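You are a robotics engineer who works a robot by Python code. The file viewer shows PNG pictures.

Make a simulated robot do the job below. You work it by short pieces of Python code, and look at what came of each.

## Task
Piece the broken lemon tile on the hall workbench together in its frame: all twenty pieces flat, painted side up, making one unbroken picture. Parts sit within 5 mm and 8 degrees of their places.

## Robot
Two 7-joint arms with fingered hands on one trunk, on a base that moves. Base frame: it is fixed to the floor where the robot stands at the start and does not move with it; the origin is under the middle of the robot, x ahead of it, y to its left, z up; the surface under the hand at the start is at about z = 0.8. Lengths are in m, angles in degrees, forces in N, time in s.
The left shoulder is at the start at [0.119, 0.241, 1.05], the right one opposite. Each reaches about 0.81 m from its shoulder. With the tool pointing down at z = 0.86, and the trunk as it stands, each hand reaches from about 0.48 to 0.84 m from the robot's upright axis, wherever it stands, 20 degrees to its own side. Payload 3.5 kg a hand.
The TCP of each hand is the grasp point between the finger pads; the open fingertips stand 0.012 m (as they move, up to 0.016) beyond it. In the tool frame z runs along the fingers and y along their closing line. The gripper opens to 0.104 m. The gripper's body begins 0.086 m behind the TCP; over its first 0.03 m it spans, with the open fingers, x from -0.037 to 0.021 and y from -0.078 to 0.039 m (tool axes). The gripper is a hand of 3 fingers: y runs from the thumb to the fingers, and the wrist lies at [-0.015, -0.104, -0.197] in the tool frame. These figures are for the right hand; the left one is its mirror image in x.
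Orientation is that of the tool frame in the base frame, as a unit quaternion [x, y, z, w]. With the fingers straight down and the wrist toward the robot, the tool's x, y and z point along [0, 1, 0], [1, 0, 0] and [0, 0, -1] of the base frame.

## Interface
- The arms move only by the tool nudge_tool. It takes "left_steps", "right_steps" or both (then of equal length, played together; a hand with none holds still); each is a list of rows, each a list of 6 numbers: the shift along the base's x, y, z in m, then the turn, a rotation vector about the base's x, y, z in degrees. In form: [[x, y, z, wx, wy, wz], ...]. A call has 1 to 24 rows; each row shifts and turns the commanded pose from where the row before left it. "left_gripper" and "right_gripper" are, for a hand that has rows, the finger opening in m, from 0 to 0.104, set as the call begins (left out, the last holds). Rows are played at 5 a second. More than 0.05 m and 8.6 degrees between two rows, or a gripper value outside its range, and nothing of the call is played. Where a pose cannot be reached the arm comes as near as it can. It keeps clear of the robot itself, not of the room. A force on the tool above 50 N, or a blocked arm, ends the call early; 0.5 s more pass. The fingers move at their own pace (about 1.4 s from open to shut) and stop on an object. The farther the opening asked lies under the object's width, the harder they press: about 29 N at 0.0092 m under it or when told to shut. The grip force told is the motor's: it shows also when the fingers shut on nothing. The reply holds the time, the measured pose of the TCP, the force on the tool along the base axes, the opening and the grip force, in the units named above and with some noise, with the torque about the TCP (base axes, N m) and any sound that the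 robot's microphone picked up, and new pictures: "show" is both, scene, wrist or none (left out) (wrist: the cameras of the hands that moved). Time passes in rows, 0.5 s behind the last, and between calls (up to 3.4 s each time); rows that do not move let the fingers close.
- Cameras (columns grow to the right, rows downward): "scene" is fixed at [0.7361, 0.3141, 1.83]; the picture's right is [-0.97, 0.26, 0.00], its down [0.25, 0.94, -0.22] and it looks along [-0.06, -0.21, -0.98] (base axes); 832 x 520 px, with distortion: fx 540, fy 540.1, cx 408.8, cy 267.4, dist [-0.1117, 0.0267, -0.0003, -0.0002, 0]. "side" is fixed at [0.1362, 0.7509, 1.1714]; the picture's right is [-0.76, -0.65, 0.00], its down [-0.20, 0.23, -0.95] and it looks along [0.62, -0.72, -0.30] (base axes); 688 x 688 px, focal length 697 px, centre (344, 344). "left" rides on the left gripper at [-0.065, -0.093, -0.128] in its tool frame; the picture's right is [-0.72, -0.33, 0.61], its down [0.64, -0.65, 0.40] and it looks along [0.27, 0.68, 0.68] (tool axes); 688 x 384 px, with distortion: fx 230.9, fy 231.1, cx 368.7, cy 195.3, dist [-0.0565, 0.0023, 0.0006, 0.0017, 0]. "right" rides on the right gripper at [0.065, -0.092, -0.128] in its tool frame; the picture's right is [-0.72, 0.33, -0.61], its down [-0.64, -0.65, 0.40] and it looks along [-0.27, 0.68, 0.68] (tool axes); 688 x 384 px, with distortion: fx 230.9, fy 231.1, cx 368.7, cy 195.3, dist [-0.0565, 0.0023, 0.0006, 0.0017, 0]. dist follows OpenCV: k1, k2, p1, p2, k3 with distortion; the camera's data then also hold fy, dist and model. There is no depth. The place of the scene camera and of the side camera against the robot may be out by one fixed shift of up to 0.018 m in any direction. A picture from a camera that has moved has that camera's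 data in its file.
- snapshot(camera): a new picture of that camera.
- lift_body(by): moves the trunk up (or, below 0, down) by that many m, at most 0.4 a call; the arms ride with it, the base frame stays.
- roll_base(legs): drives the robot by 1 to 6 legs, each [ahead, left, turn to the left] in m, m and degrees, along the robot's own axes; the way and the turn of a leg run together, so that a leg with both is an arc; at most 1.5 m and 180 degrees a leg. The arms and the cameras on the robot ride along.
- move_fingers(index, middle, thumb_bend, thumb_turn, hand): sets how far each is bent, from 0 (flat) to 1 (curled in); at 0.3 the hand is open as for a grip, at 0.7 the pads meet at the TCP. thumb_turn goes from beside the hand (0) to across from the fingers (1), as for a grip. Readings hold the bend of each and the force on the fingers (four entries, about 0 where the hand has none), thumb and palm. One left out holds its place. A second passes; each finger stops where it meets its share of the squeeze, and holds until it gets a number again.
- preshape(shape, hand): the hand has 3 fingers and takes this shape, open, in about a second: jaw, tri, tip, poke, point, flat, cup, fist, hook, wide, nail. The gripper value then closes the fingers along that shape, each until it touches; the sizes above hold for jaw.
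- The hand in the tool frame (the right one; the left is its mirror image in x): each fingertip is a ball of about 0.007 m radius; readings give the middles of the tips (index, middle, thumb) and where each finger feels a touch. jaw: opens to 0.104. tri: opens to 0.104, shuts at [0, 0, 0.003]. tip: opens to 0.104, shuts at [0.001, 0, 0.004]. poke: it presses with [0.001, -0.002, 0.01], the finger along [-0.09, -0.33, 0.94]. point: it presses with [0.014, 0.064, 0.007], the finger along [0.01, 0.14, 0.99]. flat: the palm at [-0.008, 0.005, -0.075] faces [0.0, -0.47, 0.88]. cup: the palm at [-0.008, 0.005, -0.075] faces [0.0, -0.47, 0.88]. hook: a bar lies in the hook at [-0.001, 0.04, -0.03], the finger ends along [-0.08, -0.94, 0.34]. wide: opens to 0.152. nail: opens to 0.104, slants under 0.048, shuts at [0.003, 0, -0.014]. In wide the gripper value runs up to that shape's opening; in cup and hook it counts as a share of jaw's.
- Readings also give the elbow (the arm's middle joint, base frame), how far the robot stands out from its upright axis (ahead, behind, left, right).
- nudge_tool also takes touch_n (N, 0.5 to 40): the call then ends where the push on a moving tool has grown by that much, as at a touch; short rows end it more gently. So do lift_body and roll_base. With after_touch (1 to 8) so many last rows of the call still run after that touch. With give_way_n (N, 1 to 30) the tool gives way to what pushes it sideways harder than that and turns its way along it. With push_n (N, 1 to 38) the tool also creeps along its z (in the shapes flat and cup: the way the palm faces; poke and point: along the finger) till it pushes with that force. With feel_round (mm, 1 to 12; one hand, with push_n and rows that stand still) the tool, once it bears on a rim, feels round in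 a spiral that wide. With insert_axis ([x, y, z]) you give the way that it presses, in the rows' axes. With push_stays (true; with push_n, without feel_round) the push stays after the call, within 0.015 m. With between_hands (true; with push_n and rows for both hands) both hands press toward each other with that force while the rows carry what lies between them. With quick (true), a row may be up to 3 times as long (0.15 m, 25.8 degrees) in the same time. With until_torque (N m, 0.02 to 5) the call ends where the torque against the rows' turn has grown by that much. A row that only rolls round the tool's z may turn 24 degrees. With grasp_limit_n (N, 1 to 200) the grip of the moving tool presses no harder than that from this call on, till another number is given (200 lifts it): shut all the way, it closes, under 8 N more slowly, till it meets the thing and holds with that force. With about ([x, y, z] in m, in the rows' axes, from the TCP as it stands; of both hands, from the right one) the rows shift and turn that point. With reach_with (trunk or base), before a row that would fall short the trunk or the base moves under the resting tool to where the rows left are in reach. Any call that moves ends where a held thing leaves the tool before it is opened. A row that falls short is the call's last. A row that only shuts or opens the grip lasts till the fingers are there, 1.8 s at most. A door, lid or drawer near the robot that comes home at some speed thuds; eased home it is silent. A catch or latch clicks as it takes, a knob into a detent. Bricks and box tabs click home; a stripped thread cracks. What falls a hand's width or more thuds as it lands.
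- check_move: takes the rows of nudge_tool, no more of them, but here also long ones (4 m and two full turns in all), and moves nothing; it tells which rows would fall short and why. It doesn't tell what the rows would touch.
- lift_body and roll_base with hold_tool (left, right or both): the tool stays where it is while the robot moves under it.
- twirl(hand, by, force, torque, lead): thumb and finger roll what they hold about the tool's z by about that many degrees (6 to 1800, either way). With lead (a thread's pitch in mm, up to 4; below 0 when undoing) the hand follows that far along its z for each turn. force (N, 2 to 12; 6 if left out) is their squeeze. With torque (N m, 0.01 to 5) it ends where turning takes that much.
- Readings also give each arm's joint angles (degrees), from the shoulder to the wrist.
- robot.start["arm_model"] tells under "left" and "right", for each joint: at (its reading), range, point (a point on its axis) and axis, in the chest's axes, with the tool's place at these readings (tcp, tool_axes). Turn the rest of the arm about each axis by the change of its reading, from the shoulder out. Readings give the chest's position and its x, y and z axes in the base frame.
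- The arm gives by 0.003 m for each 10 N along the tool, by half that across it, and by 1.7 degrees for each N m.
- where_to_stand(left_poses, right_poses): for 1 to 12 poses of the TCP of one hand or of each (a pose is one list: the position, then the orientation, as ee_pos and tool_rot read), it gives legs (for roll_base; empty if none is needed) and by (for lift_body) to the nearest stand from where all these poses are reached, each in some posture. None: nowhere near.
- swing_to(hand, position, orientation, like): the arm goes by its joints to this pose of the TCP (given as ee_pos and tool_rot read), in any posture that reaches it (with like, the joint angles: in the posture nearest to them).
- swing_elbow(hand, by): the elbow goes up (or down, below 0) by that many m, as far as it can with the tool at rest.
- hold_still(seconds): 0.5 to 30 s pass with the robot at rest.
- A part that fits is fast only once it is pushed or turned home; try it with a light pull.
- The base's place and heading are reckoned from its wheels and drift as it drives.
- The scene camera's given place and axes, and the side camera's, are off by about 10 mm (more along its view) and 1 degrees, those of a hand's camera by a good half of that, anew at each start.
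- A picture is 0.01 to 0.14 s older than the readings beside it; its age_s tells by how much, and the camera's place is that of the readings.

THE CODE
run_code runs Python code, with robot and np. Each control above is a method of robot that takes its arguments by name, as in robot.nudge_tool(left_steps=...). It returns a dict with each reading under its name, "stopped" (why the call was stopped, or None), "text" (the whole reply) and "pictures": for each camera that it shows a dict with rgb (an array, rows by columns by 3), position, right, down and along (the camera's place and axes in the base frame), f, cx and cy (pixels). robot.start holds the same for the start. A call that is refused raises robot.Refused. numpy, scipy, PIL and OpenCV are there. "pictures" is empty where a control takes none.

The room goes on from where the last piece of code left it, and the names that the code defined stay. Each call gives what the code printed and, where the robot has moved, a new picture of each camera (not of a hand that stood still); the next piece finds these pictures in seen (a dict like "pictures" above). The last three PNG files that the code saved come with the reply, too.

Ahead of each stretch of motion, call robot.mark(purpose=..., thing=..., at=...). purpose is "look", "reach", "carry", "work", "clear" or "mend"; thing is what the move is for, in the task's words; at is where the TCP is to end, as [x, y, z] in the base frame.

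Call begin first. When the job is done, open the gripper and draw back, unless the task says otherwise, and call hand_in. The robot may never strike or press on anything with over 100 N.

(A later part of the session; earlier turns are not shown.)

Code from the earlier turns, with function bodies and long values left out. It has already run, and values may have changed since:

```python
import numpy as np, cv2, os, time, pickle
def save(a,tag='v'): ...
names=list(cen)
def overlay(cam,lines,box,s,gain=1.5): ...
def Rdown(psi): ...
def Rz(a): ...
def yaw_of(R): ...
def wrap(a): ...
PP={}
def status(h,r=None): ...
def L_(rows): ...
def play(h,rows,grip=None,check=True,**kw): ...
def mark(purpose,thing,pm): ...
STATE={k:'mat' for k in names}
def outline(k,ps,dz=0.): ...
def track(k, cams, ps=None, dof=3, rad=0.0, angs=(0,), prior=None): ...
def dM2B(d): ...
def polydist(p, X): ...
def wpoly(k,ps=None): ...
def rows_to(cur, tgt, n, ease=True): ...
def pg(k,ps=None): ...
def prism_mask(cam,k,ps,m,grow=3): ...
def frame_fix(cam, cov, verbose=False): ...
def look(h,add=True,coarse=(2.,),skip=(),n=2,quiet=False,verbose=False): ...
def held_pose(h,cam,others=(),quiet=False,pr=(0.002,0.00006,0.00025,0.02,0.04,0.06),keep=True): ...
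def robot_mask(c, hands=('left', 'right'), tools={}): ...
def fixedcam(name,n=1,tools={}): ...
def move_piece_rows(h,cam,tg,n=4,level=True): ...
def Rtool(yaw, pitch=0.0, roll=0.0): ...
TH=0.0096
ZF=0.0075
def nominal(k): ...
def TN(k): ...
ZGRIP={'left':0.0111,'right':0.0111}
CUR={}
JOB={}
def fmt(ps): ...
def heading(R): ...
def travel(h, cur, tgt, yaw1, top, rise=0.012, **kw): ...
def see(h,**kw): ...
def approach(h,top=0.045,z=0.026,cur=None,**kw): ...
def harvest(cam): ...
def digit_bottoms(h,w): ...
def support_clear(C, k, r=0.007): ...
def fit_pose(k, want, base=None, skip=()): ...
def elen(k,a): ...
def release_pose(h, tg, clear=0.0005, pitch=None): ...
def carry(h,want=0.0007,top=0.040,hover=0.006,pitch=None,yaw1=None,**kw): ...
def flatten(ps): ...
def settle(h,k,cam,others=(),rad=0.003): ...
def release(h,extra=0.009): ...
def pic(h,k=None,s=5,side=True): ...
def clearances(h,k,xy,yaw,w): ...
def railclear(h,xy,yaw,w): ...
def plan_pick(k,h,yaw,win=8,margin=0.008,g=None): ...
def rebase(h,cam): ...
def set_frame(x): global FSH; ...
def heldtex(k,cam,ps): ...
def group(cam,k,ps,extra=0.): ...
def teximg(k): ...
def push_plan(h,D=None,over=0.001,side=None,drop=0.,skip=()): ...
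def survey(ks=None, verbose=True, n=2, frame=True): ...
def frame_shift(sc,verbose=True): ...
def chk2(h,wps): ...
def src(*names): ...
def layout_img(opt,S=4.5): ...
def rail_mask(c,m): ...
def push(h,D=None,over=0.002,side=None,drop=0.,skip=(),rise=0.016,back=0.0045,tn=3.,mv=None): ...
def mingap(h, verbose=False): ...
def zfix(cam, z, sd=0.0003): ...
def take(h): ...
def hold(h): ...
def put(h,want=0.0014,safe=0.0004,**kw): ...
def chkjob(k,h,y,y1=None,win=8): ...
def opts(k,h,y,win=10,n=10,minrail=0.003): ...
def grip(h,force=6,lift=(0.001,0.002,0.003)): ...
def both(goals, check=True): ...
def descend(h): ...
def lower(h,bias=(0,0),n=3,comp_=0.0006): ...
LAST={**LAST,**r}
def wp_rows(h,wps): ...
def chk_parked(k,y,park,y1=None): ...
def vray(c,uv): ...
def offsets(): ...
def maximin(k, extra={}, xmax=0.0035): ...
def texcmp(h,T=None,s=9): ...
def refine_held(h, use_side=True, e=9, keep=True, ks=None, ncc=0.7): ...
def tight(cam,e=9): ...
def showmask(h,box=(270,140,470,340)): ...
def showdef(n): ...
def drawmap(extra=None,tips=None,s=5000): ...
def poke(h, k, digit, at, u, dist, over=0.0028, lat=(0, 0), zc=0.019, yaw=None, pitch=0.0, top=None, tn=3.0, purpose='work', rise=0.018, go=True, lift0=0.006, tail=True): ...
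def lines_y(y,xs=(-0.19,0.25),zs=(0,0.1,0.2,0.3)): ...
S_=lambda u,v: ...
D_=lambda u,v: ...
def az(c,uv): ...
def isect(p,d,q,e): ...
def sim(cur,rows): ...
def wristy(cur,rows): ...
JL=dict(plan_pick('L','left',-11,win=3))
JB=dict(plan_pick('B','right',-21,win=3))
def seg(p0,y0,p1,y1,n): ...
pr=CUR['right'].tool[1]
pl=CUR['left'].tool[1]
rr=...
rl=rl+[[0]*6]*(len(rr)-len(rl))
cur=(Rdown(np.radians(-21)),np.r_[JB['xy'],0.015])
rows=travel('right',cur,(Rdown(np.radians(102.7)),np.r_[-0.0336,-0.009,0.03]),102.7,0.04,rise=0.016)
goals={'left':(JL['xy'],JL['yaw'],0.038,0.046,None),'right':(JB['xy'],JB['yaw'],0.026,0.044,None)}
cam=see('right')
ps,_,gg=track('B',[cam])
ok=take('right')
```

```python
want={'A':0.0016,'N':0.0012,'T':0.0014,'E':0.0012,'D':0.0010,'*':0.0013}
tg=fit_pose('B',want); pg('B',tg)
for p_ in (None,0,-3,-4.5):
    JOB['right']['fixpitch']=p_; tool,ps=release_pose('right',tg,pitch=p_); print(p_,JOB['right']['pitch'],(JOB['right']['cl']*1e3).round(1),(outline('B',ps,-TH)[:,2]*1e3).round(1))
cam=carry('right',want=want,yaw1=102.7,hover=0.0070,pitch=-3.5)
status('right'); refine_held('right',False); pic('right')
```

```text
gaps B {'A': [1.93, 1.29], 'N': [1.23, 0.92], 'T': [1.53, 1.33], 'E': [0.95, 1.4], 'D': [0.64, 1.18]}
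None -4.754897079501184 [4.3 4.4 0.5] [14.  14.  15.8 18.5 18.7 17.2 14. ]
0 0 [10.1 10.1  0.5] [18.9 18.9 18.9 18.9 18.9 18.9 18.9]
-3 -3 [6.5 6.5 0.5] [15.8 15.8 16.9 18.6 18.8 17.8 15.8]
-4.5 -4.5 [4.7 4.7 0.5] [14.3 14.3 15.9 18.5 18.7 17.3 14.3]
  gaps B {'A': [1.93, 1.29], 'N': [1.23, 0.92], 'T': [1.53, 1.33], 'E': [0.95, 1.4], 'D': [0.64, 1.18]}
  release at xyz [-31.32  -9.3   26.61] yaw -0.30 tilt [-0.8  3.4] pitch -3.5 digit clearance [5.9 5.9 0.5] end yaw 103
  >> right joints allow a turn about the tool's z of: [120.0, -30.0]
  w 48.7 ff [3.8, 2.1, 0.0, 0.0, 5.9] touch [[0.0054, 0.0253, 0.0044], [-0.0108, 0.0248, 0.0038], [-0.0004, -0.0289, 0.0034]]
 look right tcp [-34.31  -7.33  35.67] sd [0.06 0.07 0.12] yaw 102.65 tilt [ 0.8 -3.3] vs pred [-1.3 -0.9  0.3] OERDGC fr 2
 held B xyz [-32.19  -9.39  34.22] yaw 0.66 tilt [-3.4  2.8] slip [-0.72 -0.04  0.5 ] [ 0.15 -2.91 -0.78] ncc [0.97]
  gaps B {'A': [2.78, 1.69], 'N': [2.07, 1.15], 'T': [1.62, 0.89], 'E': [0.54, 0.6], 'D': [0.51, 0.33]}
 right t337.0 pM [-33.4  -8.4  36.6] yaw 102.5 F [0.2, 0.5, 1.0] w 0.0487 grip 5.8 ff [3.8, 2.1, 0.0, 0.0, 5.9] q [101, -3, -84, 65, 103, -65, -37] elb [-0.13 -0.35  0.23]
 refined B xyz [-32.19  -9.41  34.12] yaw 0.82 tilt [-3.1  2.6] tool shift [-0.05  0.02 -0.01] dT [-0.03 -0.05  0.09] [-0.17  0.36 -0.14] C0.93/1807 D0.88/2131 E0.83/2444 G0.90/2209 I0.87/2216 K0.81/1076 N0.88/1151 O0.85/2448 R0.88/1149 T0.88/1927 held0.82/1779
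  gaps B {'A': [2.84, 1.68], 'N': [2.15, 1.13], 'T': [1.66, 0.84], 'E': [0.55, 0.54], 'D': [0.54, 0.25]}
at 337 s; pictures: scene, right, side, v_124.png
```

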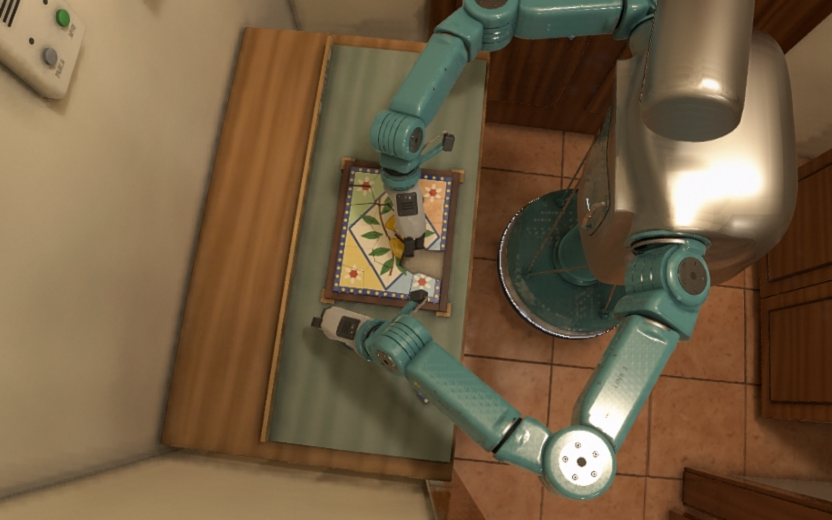

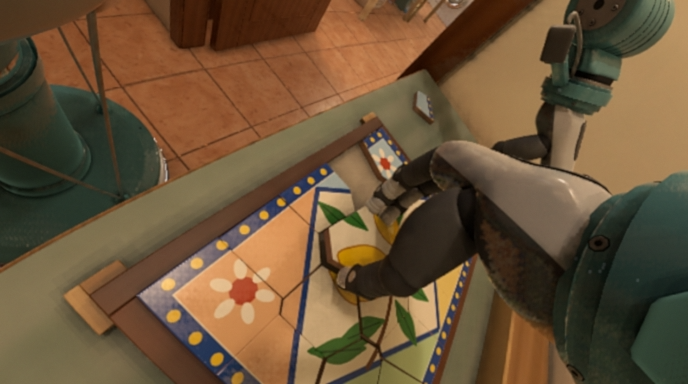

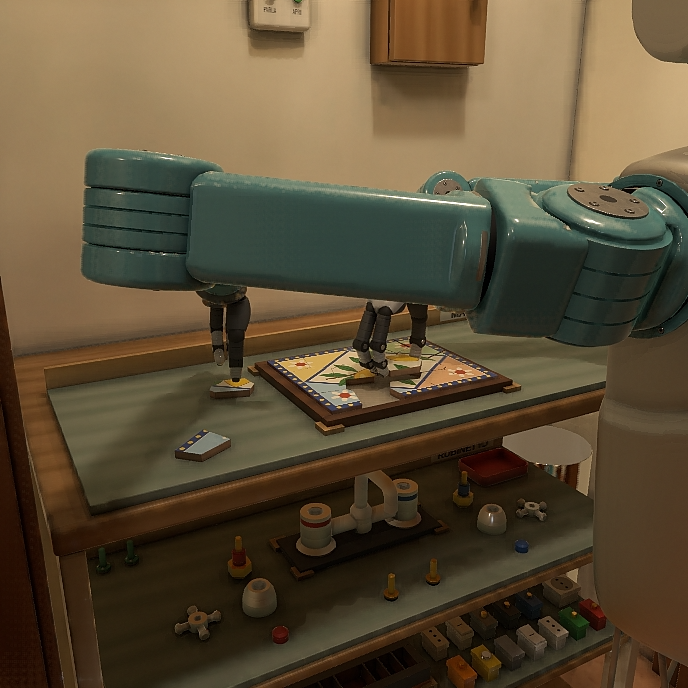

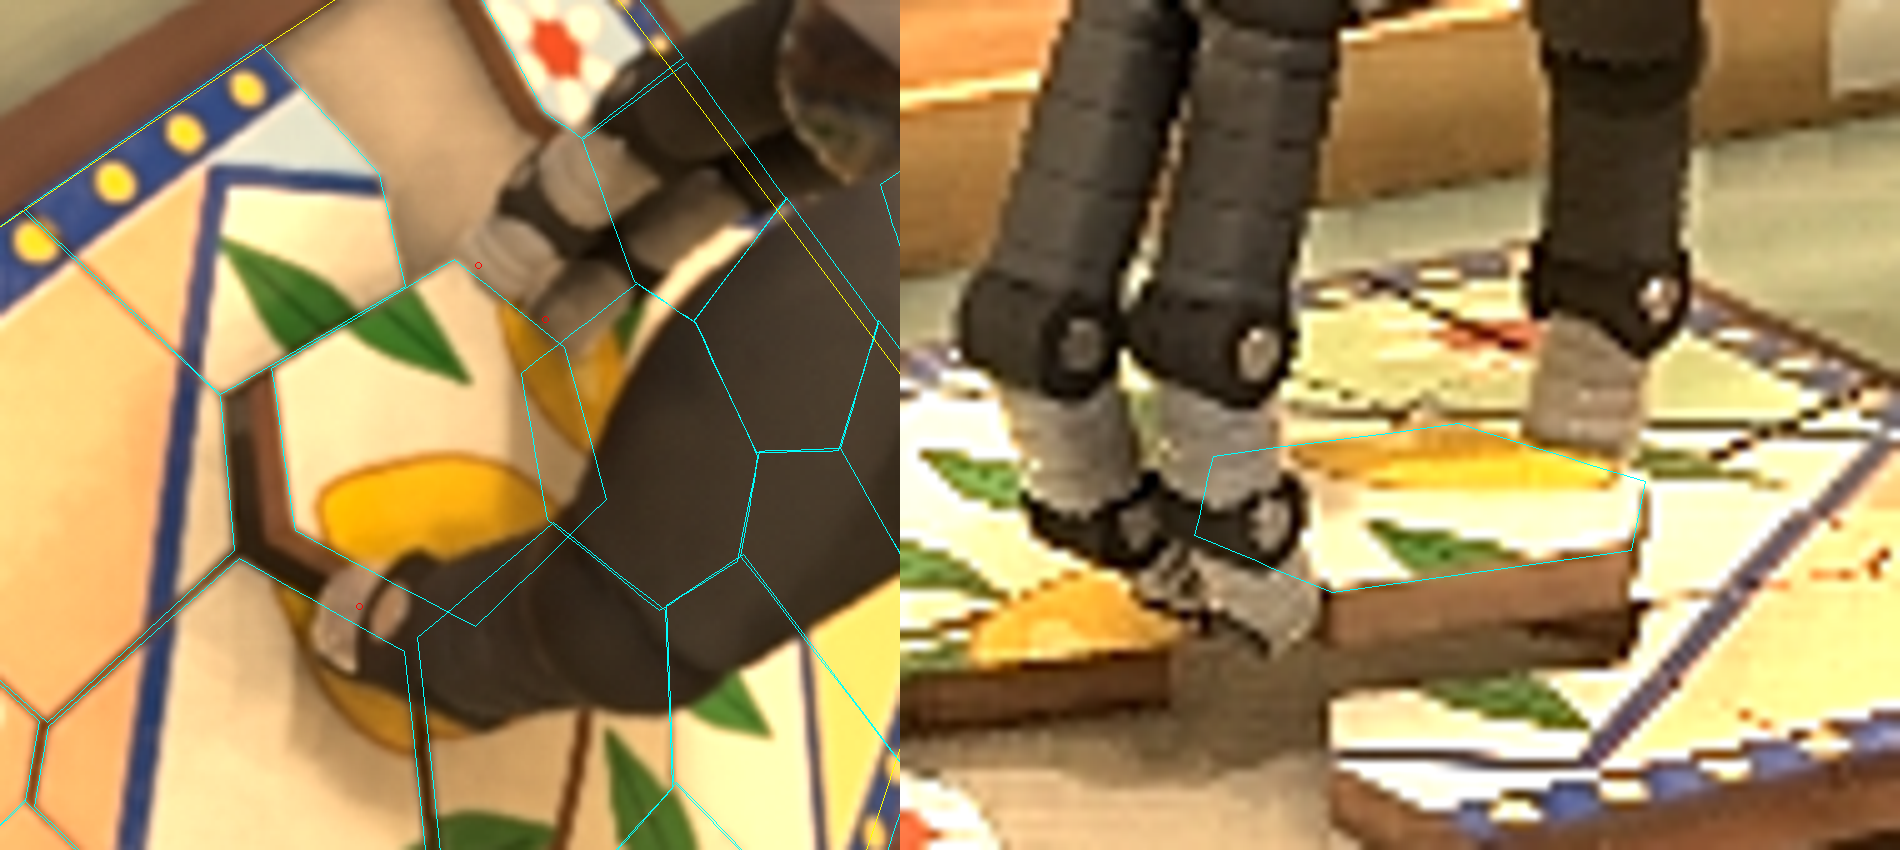

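```python
print((outline('B',PP['B'],-TH)*1e3).round(1))
camL=see('left',n=3,add=False)
try:
    p6,_,g6=track('B',[camL],PP['B'],dof=3); print('left cam',fmt(p6),[round(g['ncc'],2) for g in g6]); pg('B',flatten(p6))
except Exception as e: print('ERR',e)
save(overlay(camL,[outline(k,PP[k]) for k in names if STATE[k]=='set' or k=='B'],(560,0,688,130),7))
src('lower') if False else None
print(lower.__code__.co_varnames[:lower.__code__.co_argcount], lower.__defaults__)
```

```text
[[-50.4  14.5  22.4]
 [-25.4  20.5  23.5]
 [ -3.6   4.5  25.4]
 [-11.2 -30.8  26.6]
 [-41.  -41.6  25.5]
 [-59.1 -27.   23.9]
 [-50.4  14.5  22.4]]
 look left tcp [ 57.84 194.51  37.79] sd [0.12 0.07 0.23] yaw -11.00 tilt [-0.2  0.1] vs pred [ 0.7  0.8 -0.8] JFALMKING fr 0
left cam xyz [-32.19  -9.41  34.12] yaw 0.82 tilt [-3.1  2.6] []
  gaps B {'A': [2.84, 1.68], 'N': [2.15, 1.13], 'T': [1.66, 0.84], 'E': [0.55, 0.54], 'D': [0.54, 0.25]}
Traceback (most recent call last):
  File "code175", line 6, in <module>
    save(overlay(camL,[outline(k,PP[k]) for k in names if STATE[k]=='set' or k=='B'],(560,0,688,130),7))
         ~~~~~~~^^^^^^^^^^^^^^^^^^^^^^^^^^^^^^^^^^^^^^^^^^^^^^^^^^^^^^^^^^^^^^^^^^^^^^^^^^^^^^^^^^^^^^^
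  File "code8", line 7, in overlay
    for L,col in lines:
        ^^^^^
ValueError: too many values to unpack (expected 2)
at 337 s; pictures: none, as the robot has not moved
```

```python
open('lib23.py','w').write('''
def sink(h,tg,clear=0.0005,dz=None,go=True,tn=3):
    # keep the tilt, bring the held piece over tg and as low as the digits allow
    J=JOB[h]; k=J['k']; cur=CUR[h].tool; ps=PP[k]; fl=flatten(ps)
    a=wrap(yaw_of(tg[0])-yaw_of(fl[0])); Ra=Rz(a); d=np.r_[(tg[1]-fl[1])[:2],0]
    ps1=(Ra@ps[0],ps[1]+d); tool=(Ra@cur[0],ps1[1]+Ra@(cur[1]-ps[1]))
    cl=np.min([[support_clear(tool[1]+tool[0]@b,k) for b in digit_bottoms(h,w)] for w in (J['wg'],J['wg']+0.008)],0)
    if dz is None: dz=max(clear-cl.min(),ZF+0.0003-outline(k,ps1,-TH)[:,2].min())
    tool=(tool[0],tool[1]+[0,0,dz]); print('  sink',(d*1e3).round(2),'yaw %.2f dz %.1f'%(np.degrees(a),dz*1e3),'digits',((cl+dz)*1e3).round(1),'bottom',((outline(k,ps1,-TH)[:-1,2]+dz)*1e3).round(1))
    if not go: return
    if dz<-0.003: rows=np.vstack([rows_to(cur,(tool[0],np.r_[tool[1][:2],cur[1][2]+dz*0.3]),1),[[0,0,dz*0.7*f,0,0,0] for f in (0.45,0.35,0.2)]])
    else: rows=rows_to(cur,tool,1)
    r=play(h,rows,touch_n=tn,check=False)
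    cam=see(h,n=3,add=False); print('  err',((cam.tool[1]-tool[1])*1e3).round(2),'F',r[h+'_ft_force'],'ff',r[h+'_finger forces'][:5],r['stopped']); held_pose(h,cam); refine_held(h,False)
    print('  bottom',(outline(k,PP[k],-TH)[:-1,2]*1e3).round(1),'digits',[round(support_clear(CUR[h].tool[1]+CUR[h].tool[0]@b,k)*1e3,1) for b in digit_bottoms(h,J['wg'])]); return cam
''')
exec(open('lib23.py').read())
b=maximin('B',extra={'D':0.0003,'E':0.0003,'T':0.0003})[0]; pg('B',b)
sink('right',b); print(mingap('right',True)); pic('right')
```

```text
gaps B {'A': [1.65, 0.68], 'N': [1.45, 0.68], 'T': [2.07, 1.47], 'E': [1.55, 1.71], 'D': [0.98, 0.98]}
  sink [0.77 0.78 0.  ] yaw -0.39 dz -8.0 digits [6.1 6.2 0.5] bottom [14.4 15.5 17.4 18.6 17.5 15.9]
STOPPED: stopped in row 4 (right hand): the force on the tool changed by as much as was asked; the commanded pose now lies on the row's line, as far along as the tool got
  >> right joints allow a turn about the tool's z of: [120.0, -30.0] / stopped in row 4 (right hand): the force on the tool changed by as much as was asked; the commanded pose now lies on the row's line, as far along as the tool got
 look right tcp [-32.79  -6.74  29.06] sd [0.06 0.07 0.11] yaw 102.58 tilt [ 0.9 -3.2] vs pred [ 0.4 -1.7 -0.2] OERDGC fr 2
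  err [ 0.78 -0.22  1.38] F [-0.4, 0.9, 0.2] ff [3.9, 3.6, 0.1, 0.1, 5.9] stopped in row 4 (right hand): the force on the tool changed by as much as was asked; the commanded pose now lies on the row's line, as far along as the tool got
 held B xyz [-30.66  -8.85  27.53] yaw 0.72 tilt [-3.7  2.3] slip [ 0.02  0.   -0.01] [-0.17 -0.72  0.03] ncc [1.0]
 refined B xyz [-30.74  -8.79  27.44] yaw 0.88 tilt [-3.5  2.1] tool shift [-0.06  0.05 -0.04] dT [0.03 0.01 0.05] [-0.22  0.3  -0.17] C0.93/1862 D0.88/2151 E0.83/2444 G0.89/2198 I0.88/2246 K0.77/1139 N0.85/1132 O0.84/2448 R0.88/1091 T0.86/1870 held0.83/1803
  gaps B {'A': [1.41, 0.21], 'N': [0.89, -0.17], 'T': [1.84, 0.98], 'E': [2.02, 1.99], 'D': [1.88, 1.54]}
  bottom [15.8 17.1 19.1 19.9 18.4 16.8] digits [np.float64(7.7), np.float64(7.8), np.float64(1.8)]
  open edges {'A': np.float64(0.21), 'N': np.float64(-0.17), 'T': np.float64(0.98), 'E': np.float64(1.99), 'D': np.float64(1.54)}
-0.00017149783053643309
at 338 s; pictures: scene, right, side, v_125.png
```

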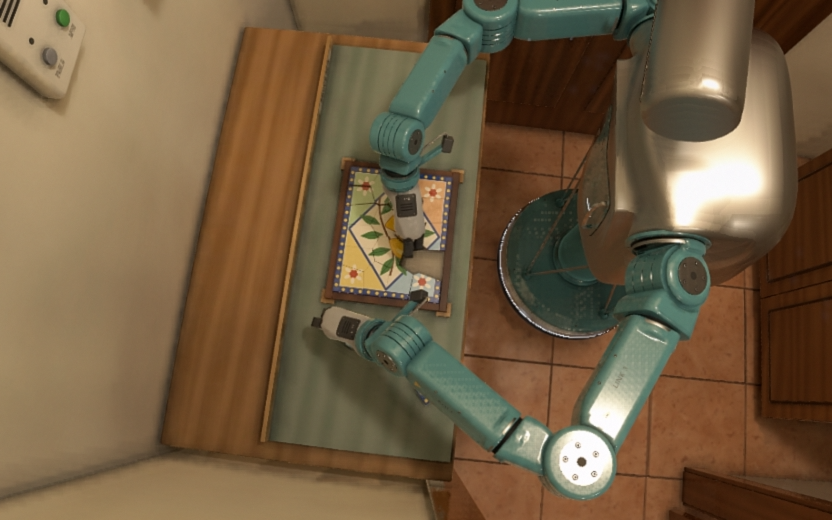

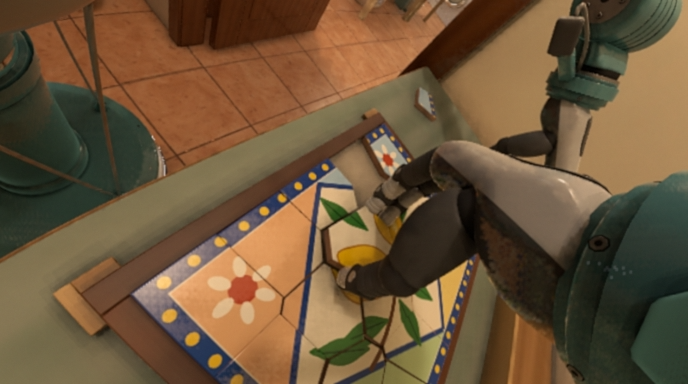

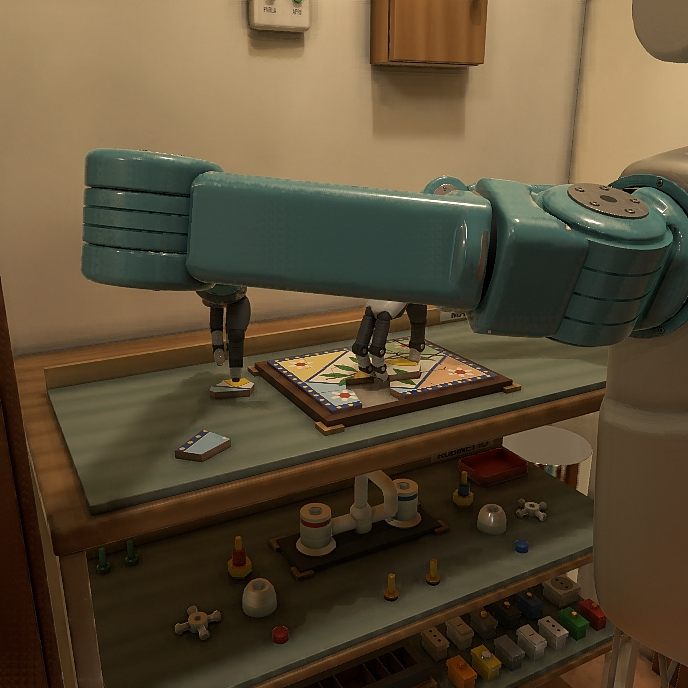

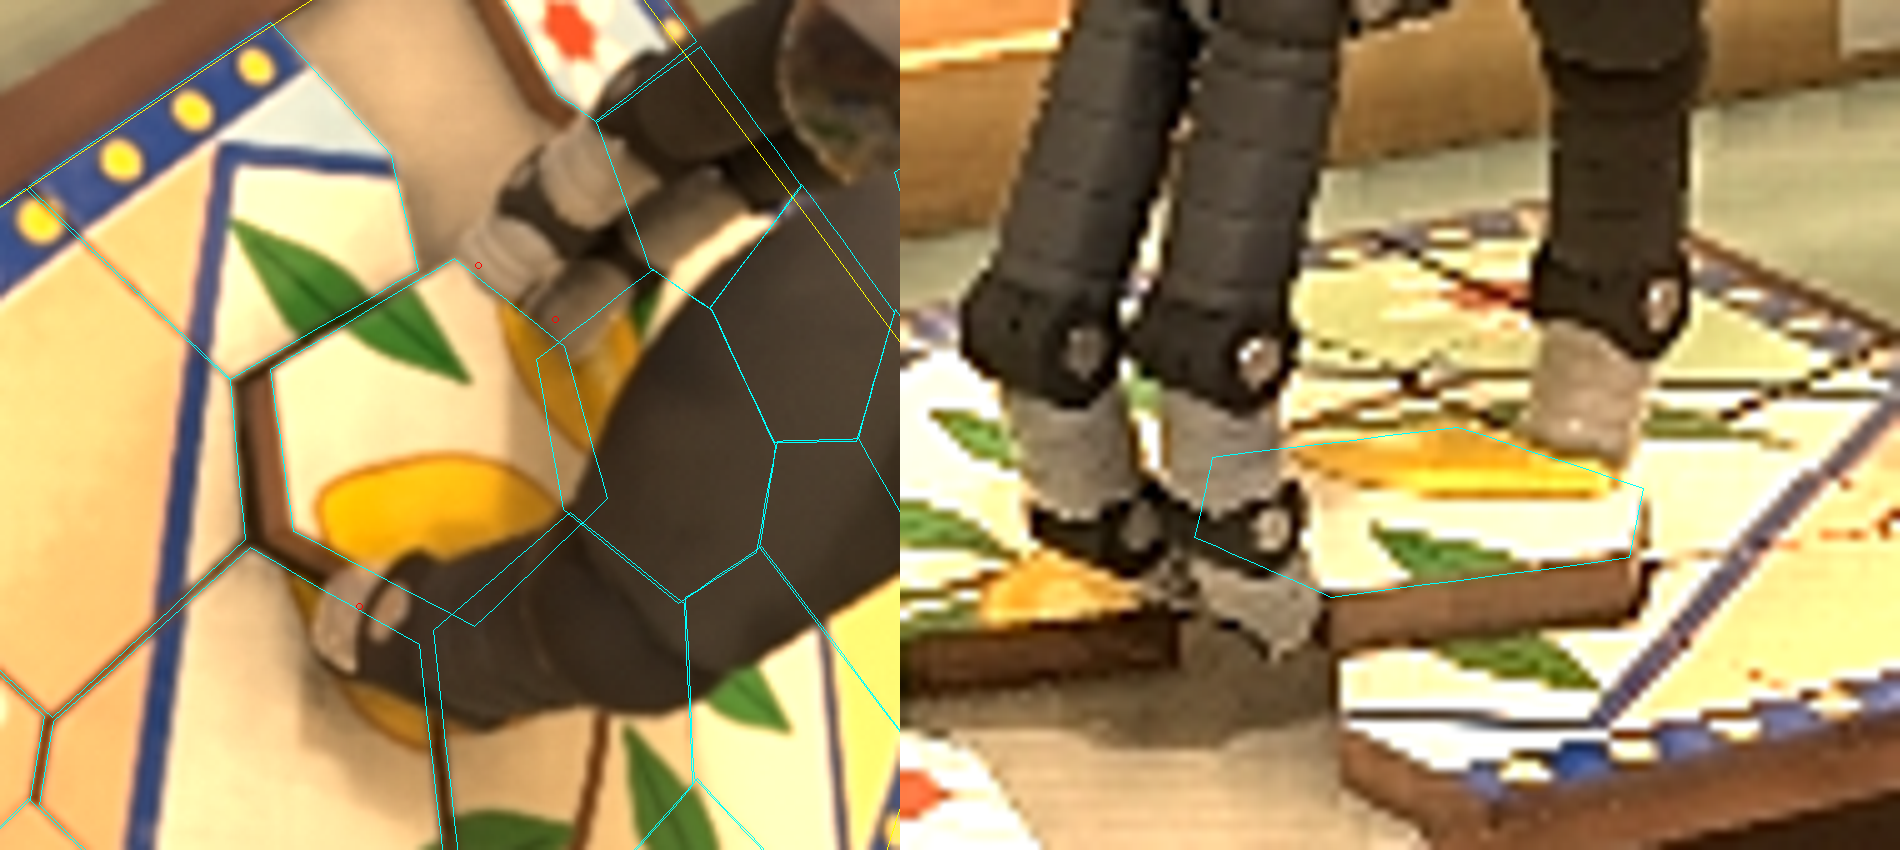

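```python
Rt,pt=CUR['right'].tool
print(LAST['right_touch'],LAST['right_fingertips'])
tips=pt+np.array(LAST['right_fingertips'])@Rt.T; print((tips*1e3).round(1))
tc=[pt+Rt@np.array(t) for t in LAST['right_touch'] if t is not None]; print((np.array(tc)*1e3).round(1))
print((outline('A',PP['A'])*1e3).round(1)); print((outline('B',PP['B'],-TH)*1e3).round(1))
print([round(polydist(wpoly('A'),t[:2])[0]*1e3,1) for t in tips],[round(polydist(wpoly('D'),t[:2])[0]*1e3,1) for t in tips])
r=robot.snapshot(camera='right'); print(r['text'][:900])
camL=see('left',n=3,add=False)
save(overlay(camL,[(outline(k,PP[k]),(0,255,255)) for k in names if STATE[k]=='set' or k=='B'],(560,0,688,130),7))
```

```text
[[0.0059, 0.0246, 0.0039], [-0.0114, 0.027, 0.0065], [0.0009, -0.0299, 0.0025]] [[0.006, 0.0294, 0.0039], [-0.0116, 0.0307, 0.0027], [0.0003, -0.034, 0.0035]]
[[-45.   20.4  23.4]
 [-28.2  25.6  24.6]
 [-25.7 -40.1  27.4]]
[[-43.9  15.8  23.7]
 [-27.5  21.8  21.1]
 [-27.2 -36.2  28.2]]
[[ 37.6  35.7  17.1]
 [ 27.   12.3  17.1]
 [ -2.5   5.8  17.1]
 [-23.7  22.8  17.1]
 [-15.7  63.3  17.1]
 [  0.9  70.2  17.1]
 [ 30.4  59.5  17.1]
 [ 37.6  35.7  17.1]]
[[-49.   15.2  15.8]
 [-24.   21.3  17.1]
 [ -2.1   5.3  19.1]
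 [ -9.6 -30.   19.9]
 [-39.5 -40.9  18.4]
 [-57.6 -26.3  16.8]
 [-49.   15.2  15.8]]
[np.float64(21.5), np.float64(4.9), np.float64(51.4)] [np.float64(8.4), np.float64(25.4), np.float64(36.8)]
taken
 look left tcp [ 57.63 194.61  37.85] sd [0.12 0.07 0.23] yaw -11.00 tilt [-0.2  0.1] vs pred [ 0.7  0.8 -0.7] JFALMKING fr 0
at 338 s; pictures: v_126.png
```

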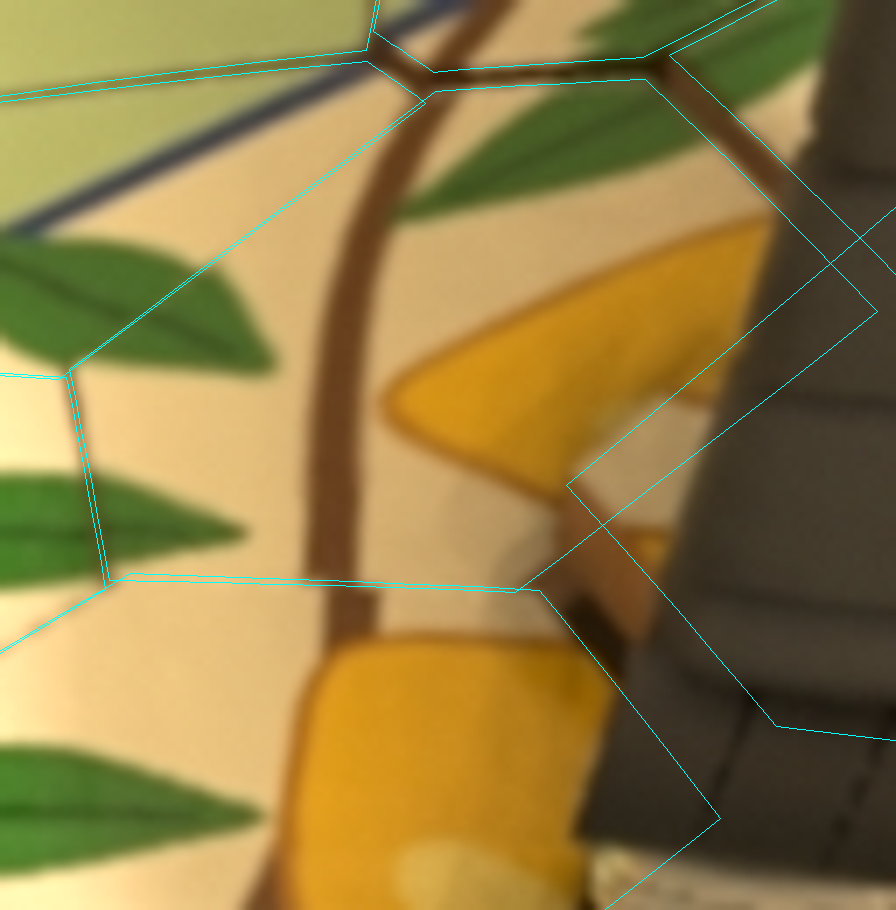

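```python
print(digit_bottoms('right',JOB['right']['wg']))
b=maximin('B',extra={'D':-0.0002,'E':0.0001,'T':0.0003})[0]; pg('B',b)
sink('right',b,dz=0.0); print(mingap('right',True),LAST['right_touch']); pic('right')
```

```text
[[ 0.007   0.0316  0.005 ]
 [-0.009   0.0316  0.005 ]
 [ 0.0015 -0.0333  0.005 ]]
  gaps B {'A': [1.9, 0.92], 'N': [1.7, 0.92], 'T': [2.06, 1.46], 'E': [1.3, 1.46], 'D': [0.72, 0.72]}
  sink [-0.99  0.02  0.  ] yaw -0.46 dz 0.0 digits [7.5 7.6 1.8] bottom [15.8 17.1 19.1 19.9 18.4 16.8]
  >> right joints allow a turn about the tool's z of: [120.0, -30.0]
 look right tcp [-33.02  -6.57  29.06] sd [0.06 0.07 0.11] yaw 102.10 tilt [ 1.  -3.1] vs pred [ 0.5 -0.2  0.5] OERDGC fr 2
  err [0.81 0.08 0.05] F [0.2, -0.4, -0.1] ff [3.9, 3.0, 0.0, 0.1, 6.1] None
 held B xyz [-30.92  -8.69  27.47] yaw 0.36 tilt [-3.4  2.2] slip [-0.01 -0.    0.01] [0.02 0.09 0.03] ncc [1.0]
 refined B xyz [-30.92  -8.67  27.43] yaw 0.45 tilt [-3.2  2. ] tool shift [-0.02  0.01  0.02] dT [-0.02  0.01  0.05] [-0.18  0.2  -0.06] C0.93/1894 D0.88/2151 E0.83/2444 G0.89/2206 I0.88/2222 K0.81/1080 N0.84/1129 O0.84/2448 R0.88/1060 T0.86/1878 held0.84/1772
  gaps B {'A': [1.33, 0.34], 'N': [0.96, 0.17], 'T': [1.92, 1.31], 'E': [1.89, 2.03], 'D': [1.48, 1.47]}
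  bottom [16.  17.2 18.9 19.7 18.4 16.9] digits [np.float64(7.8), np.float64(7.9), np.float64(1.8)]
  open edges {'A': np.float64(0.34), 'N': np.float64(0.17), 'T': np.float64(1.31), 'E': np.float64(1.89), 'D': np.float64(1.47)}
0.00017392798349033208 [[0.006, 0.026, 0.0042], [-0.0123, 0.0263, 0.0057], [-0.0003, -0.0296, 0.0033]]
at 339 s; pictures: scene, side, v_127.png
```

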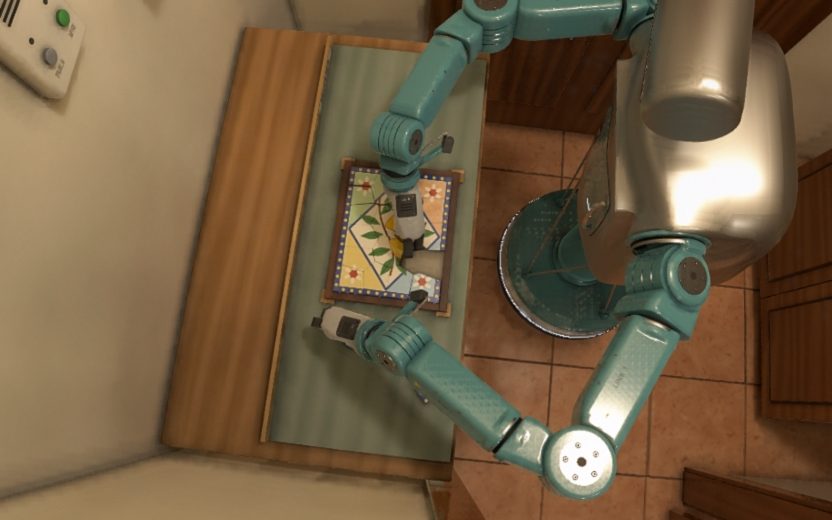

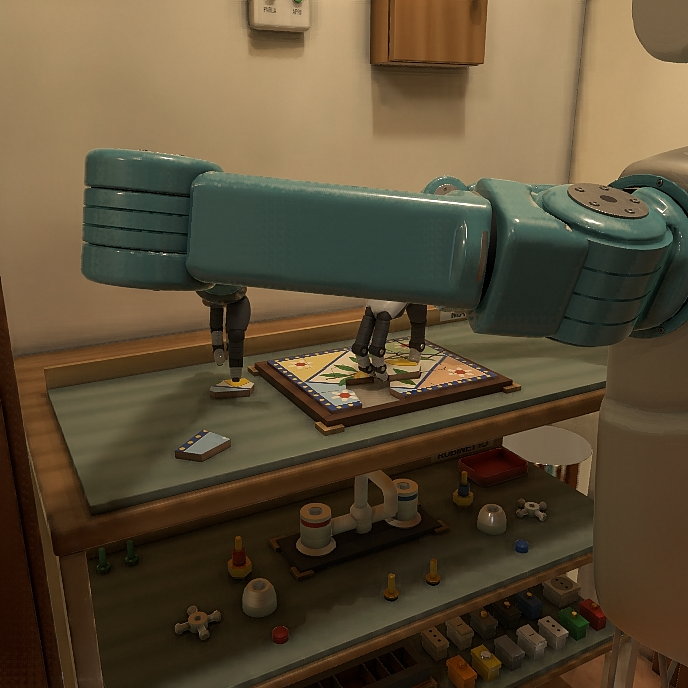

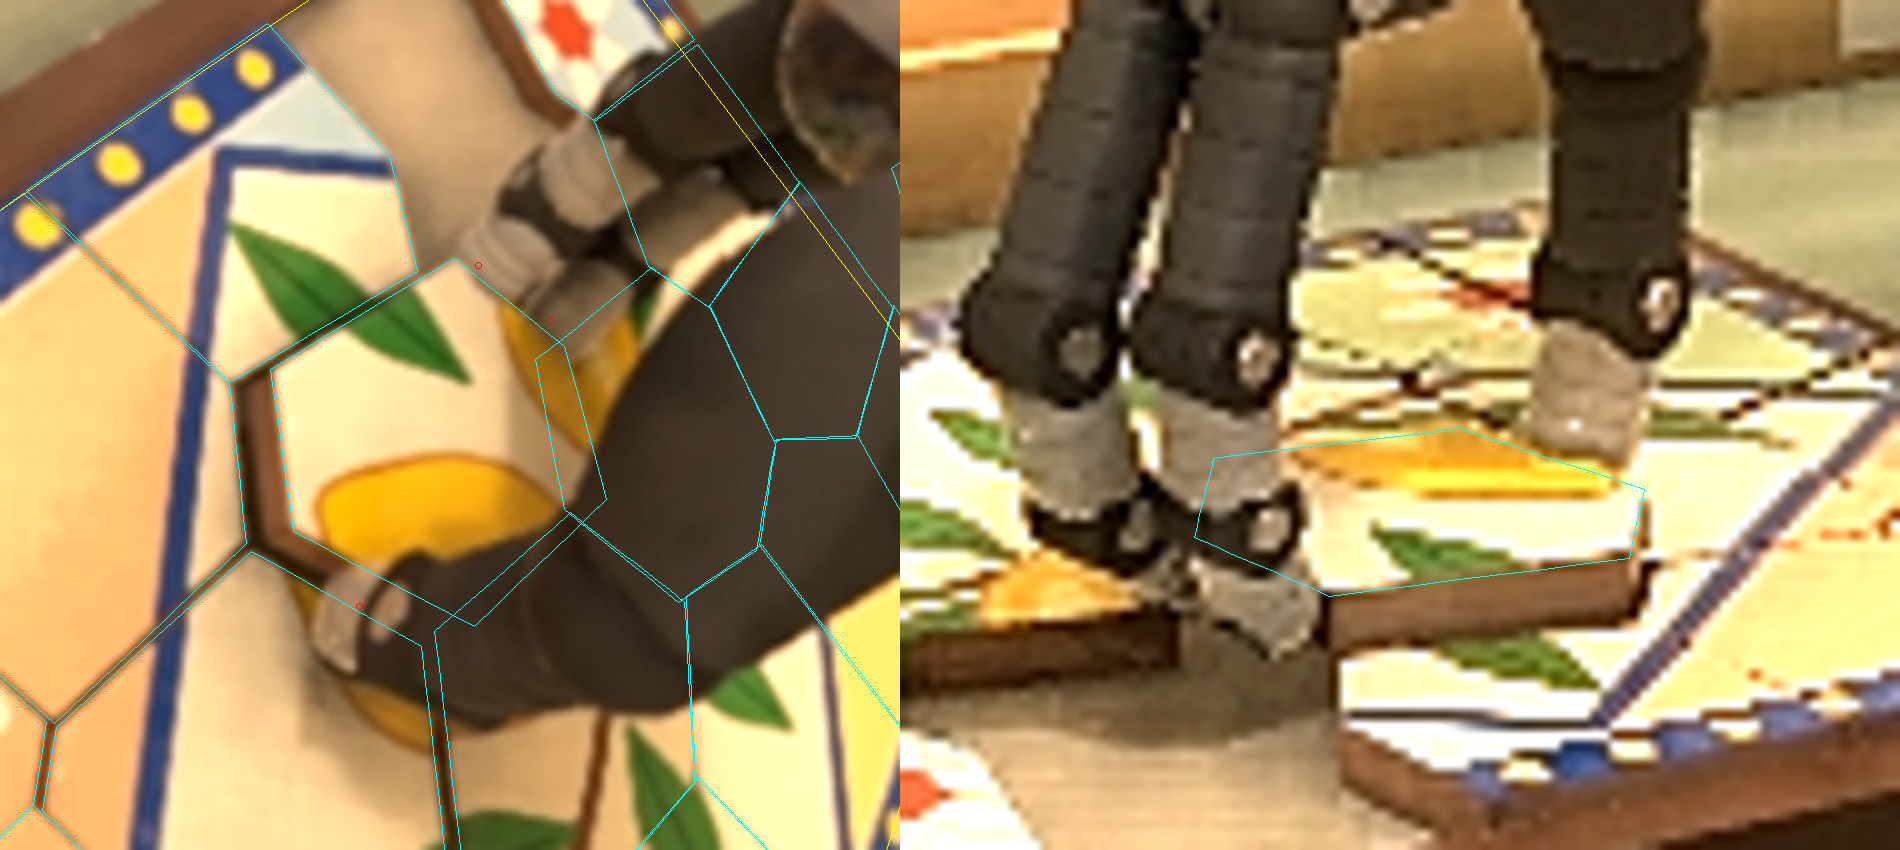

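```python
fl=flatten(PP['B']); b=(fl[0],fl[1]+[-0.0012,0.0,0]); pg('B',b)
sink('right',b,dz=-0.0004); print(mingap('right',True),LAST['right_touch']); pic('right')
```

```text
gaps B {'A': [2.08, 1.09], 'N': [2.13, 1.34], 'T': [2.3, 1.69], 'E': [1.13, 1.28], 'D': [0.31, 0.29]}
  sink [-1.2  0.   0. ] yaw 0.00 dz -0.4 digits [7.2 7.2 1.4] bottom [15.6 16.8 18.5 19.3 18.  16.5]
  >> right joints allow a turn about the tool's z of: [120.0, -30.0]
 look right tcp [-33.81  -6.71  29.12] sd [0.06 0.07 0.11] yaw 102.07 tilt [ 0.9 -3.1] vs pred [0.9 0.1 0.3] OERDGC fr 2
  err [ 0.42 -0.15  0.44] F [-0.1, -0.1, 0.4] ff [3.9, 2.8, 0.0, 0.0, 6.0] None
 held B xyz [-31.7   -8.83  27.47] yaw 0.34 tilt [-3.1  2. ] slip [-0.01 -0.    0.  ] [-0.01  0.07  0.03] ncc [1.0]
 refined B xyz [-31.7   -8.79  27.42] yaw 0.35 tilt [-3.   1.9] tool shift [-0.04  0.02 -0.  ] dT [-0.03  0.01  0.05] [-0.14  0.13  0.02] C0.93/1861 D0.88/2142 E0.82/2444 G0.89/2203 I0.88/2251 K0.82/1099 N0.83/1144 O0.84/2448 R0.89/1042 T0.86/1868 held0.84/1766
  gaps B {'A': [1.89, 0.95], 'N': [1.68, 0.95], 'T': [2.05, 1.49], 'E': [1.28, 1.46], 'D': [0.68, 0.74]}
  bottom [16.1 17.2 18.8 19.6 18.4 17. ] digits [np.float64(7.8), np.float64(7.9), np.float64(1.9)]
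  open edges {'A': np.float64(0.95), 'N': np.float64(0.95), 'T': np.float64(1.49), 'E': np.float64(1.28), 'D': np.float64(0.68)}
0.0006840731641259146 [[0.0053, 0.0247, 0.0039], [-0.0122, 0.0263, 0.0049], [-0.001, -0.029, 0.0028]]
at 339 s; pictures: scene, side, v_128.png
```

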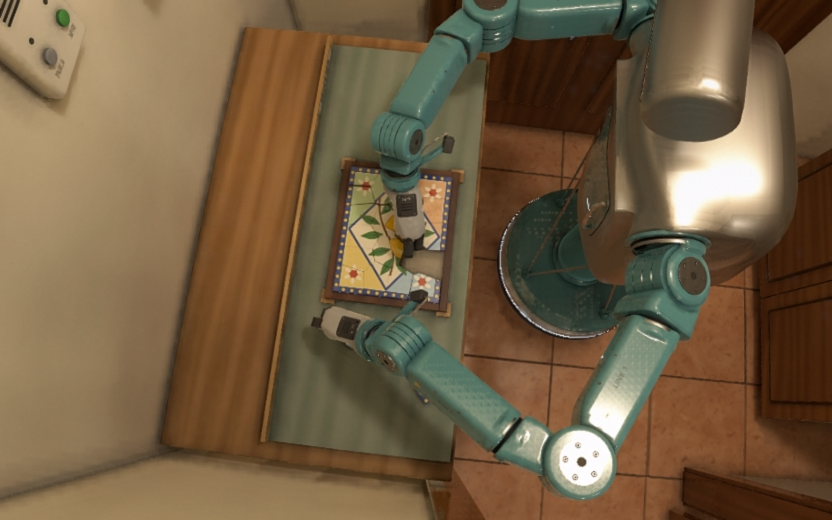

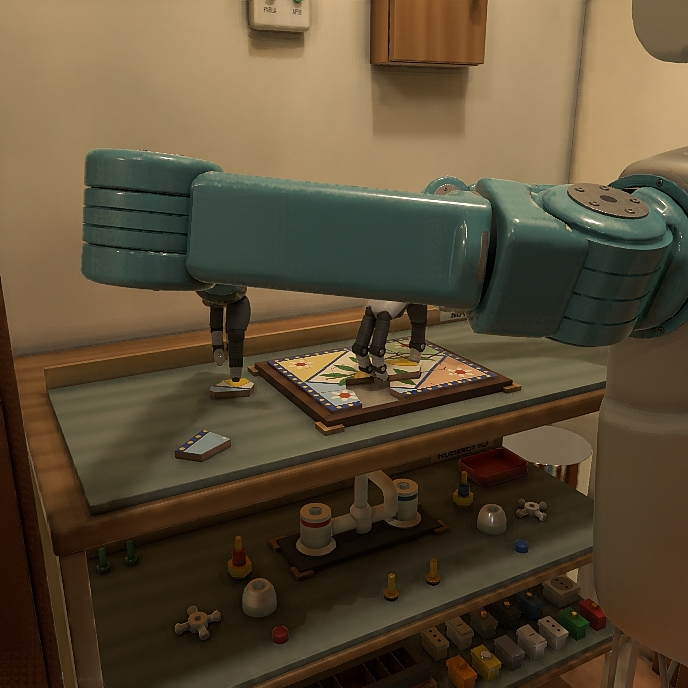

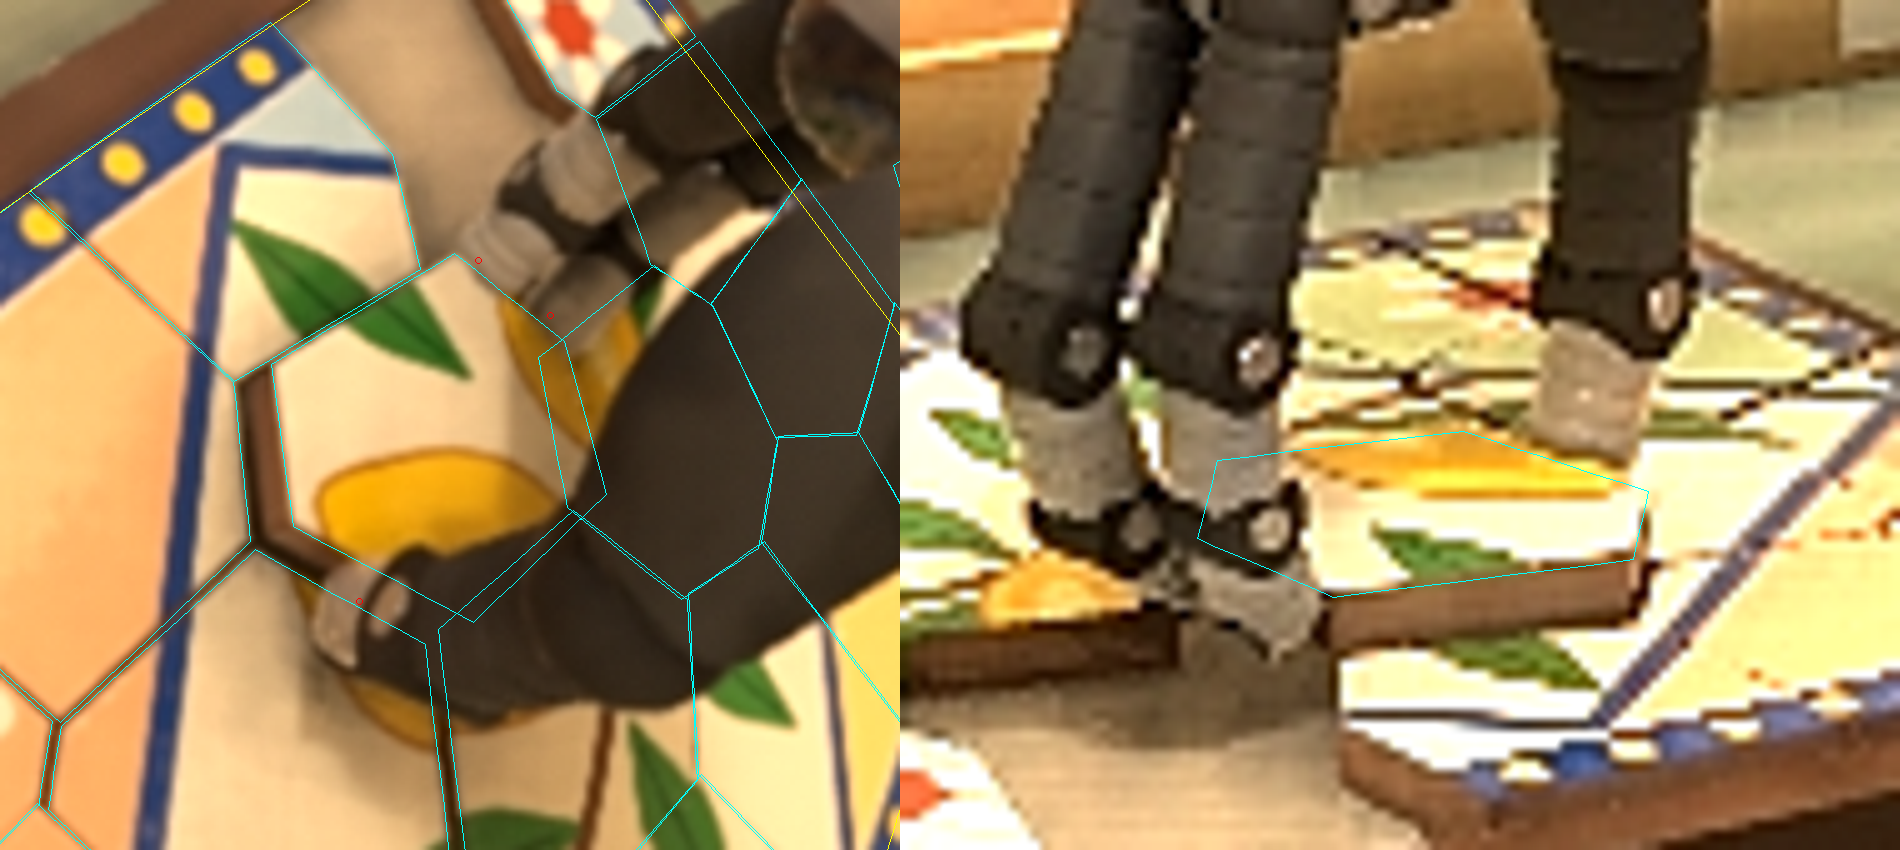

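```python
cam=release('right'); status('right'); print(LAST['text'][-300:]); pic('right')
```

```text
>> right joints allow a turn about the tool's z of: [120.0, -30.0]
 look right tcp [-33.97  -6.79  29.1 ] sd [0.06 0.07 0.11] yaw 102.05 tilt [ 0.9 -3.2] vs pred [0.8 0.  0.3] OERDGC fr 2
  lies B xyz [-32.45  -9.76  17.1 ] yaw -0.12 tilt [0. 0.] ncc [0.91] | free xyz [-32.62  -9.9   17.09] yaw 0.31 tilt [ 1.2 -0.8] [0.91]
  gaps B {'A': [3.04, 2.32], 'N': [2.29, 1.86], 'T': [1.49, 1.19], 'E': [-0.09, 0.3], 'D': [-0.3, 0.1]}
  drift [-1.   -0.81  0.  ] ff [0.0, 0.0, 0.1, 0.0, 0.1]
 right t340.4 pM [-33.6  -8.7  29.3] yaw 101.9 F [-0.9, -0.3, -0.1] w 0.0593 grip 0.1 ff [0.0, 0.0, 0.1, 0.0, 0.1] q [100, -3, -85, 66, 102, -64, -36] elb [-0.12 -0.35  0.23]
rn about the tool's z of: [120.0, -30.0]
trunk travel left (down, up): [-0.16, 0.595]
robot x, y, heading: [0.1184, 0.0882, -21.6]
stands out: [0.663, 0.24, 0.58, 0.296]
chest position: [0.2072, 0.0547, 1.0656]
chest axes: [[0.8972, -0.3518, -0.2668], [0.3651, 0.931, 0.0], [0.2484, -0.0974, 0.9638]]
at 340 s; pictures: scene, right, side, v_129.png
```

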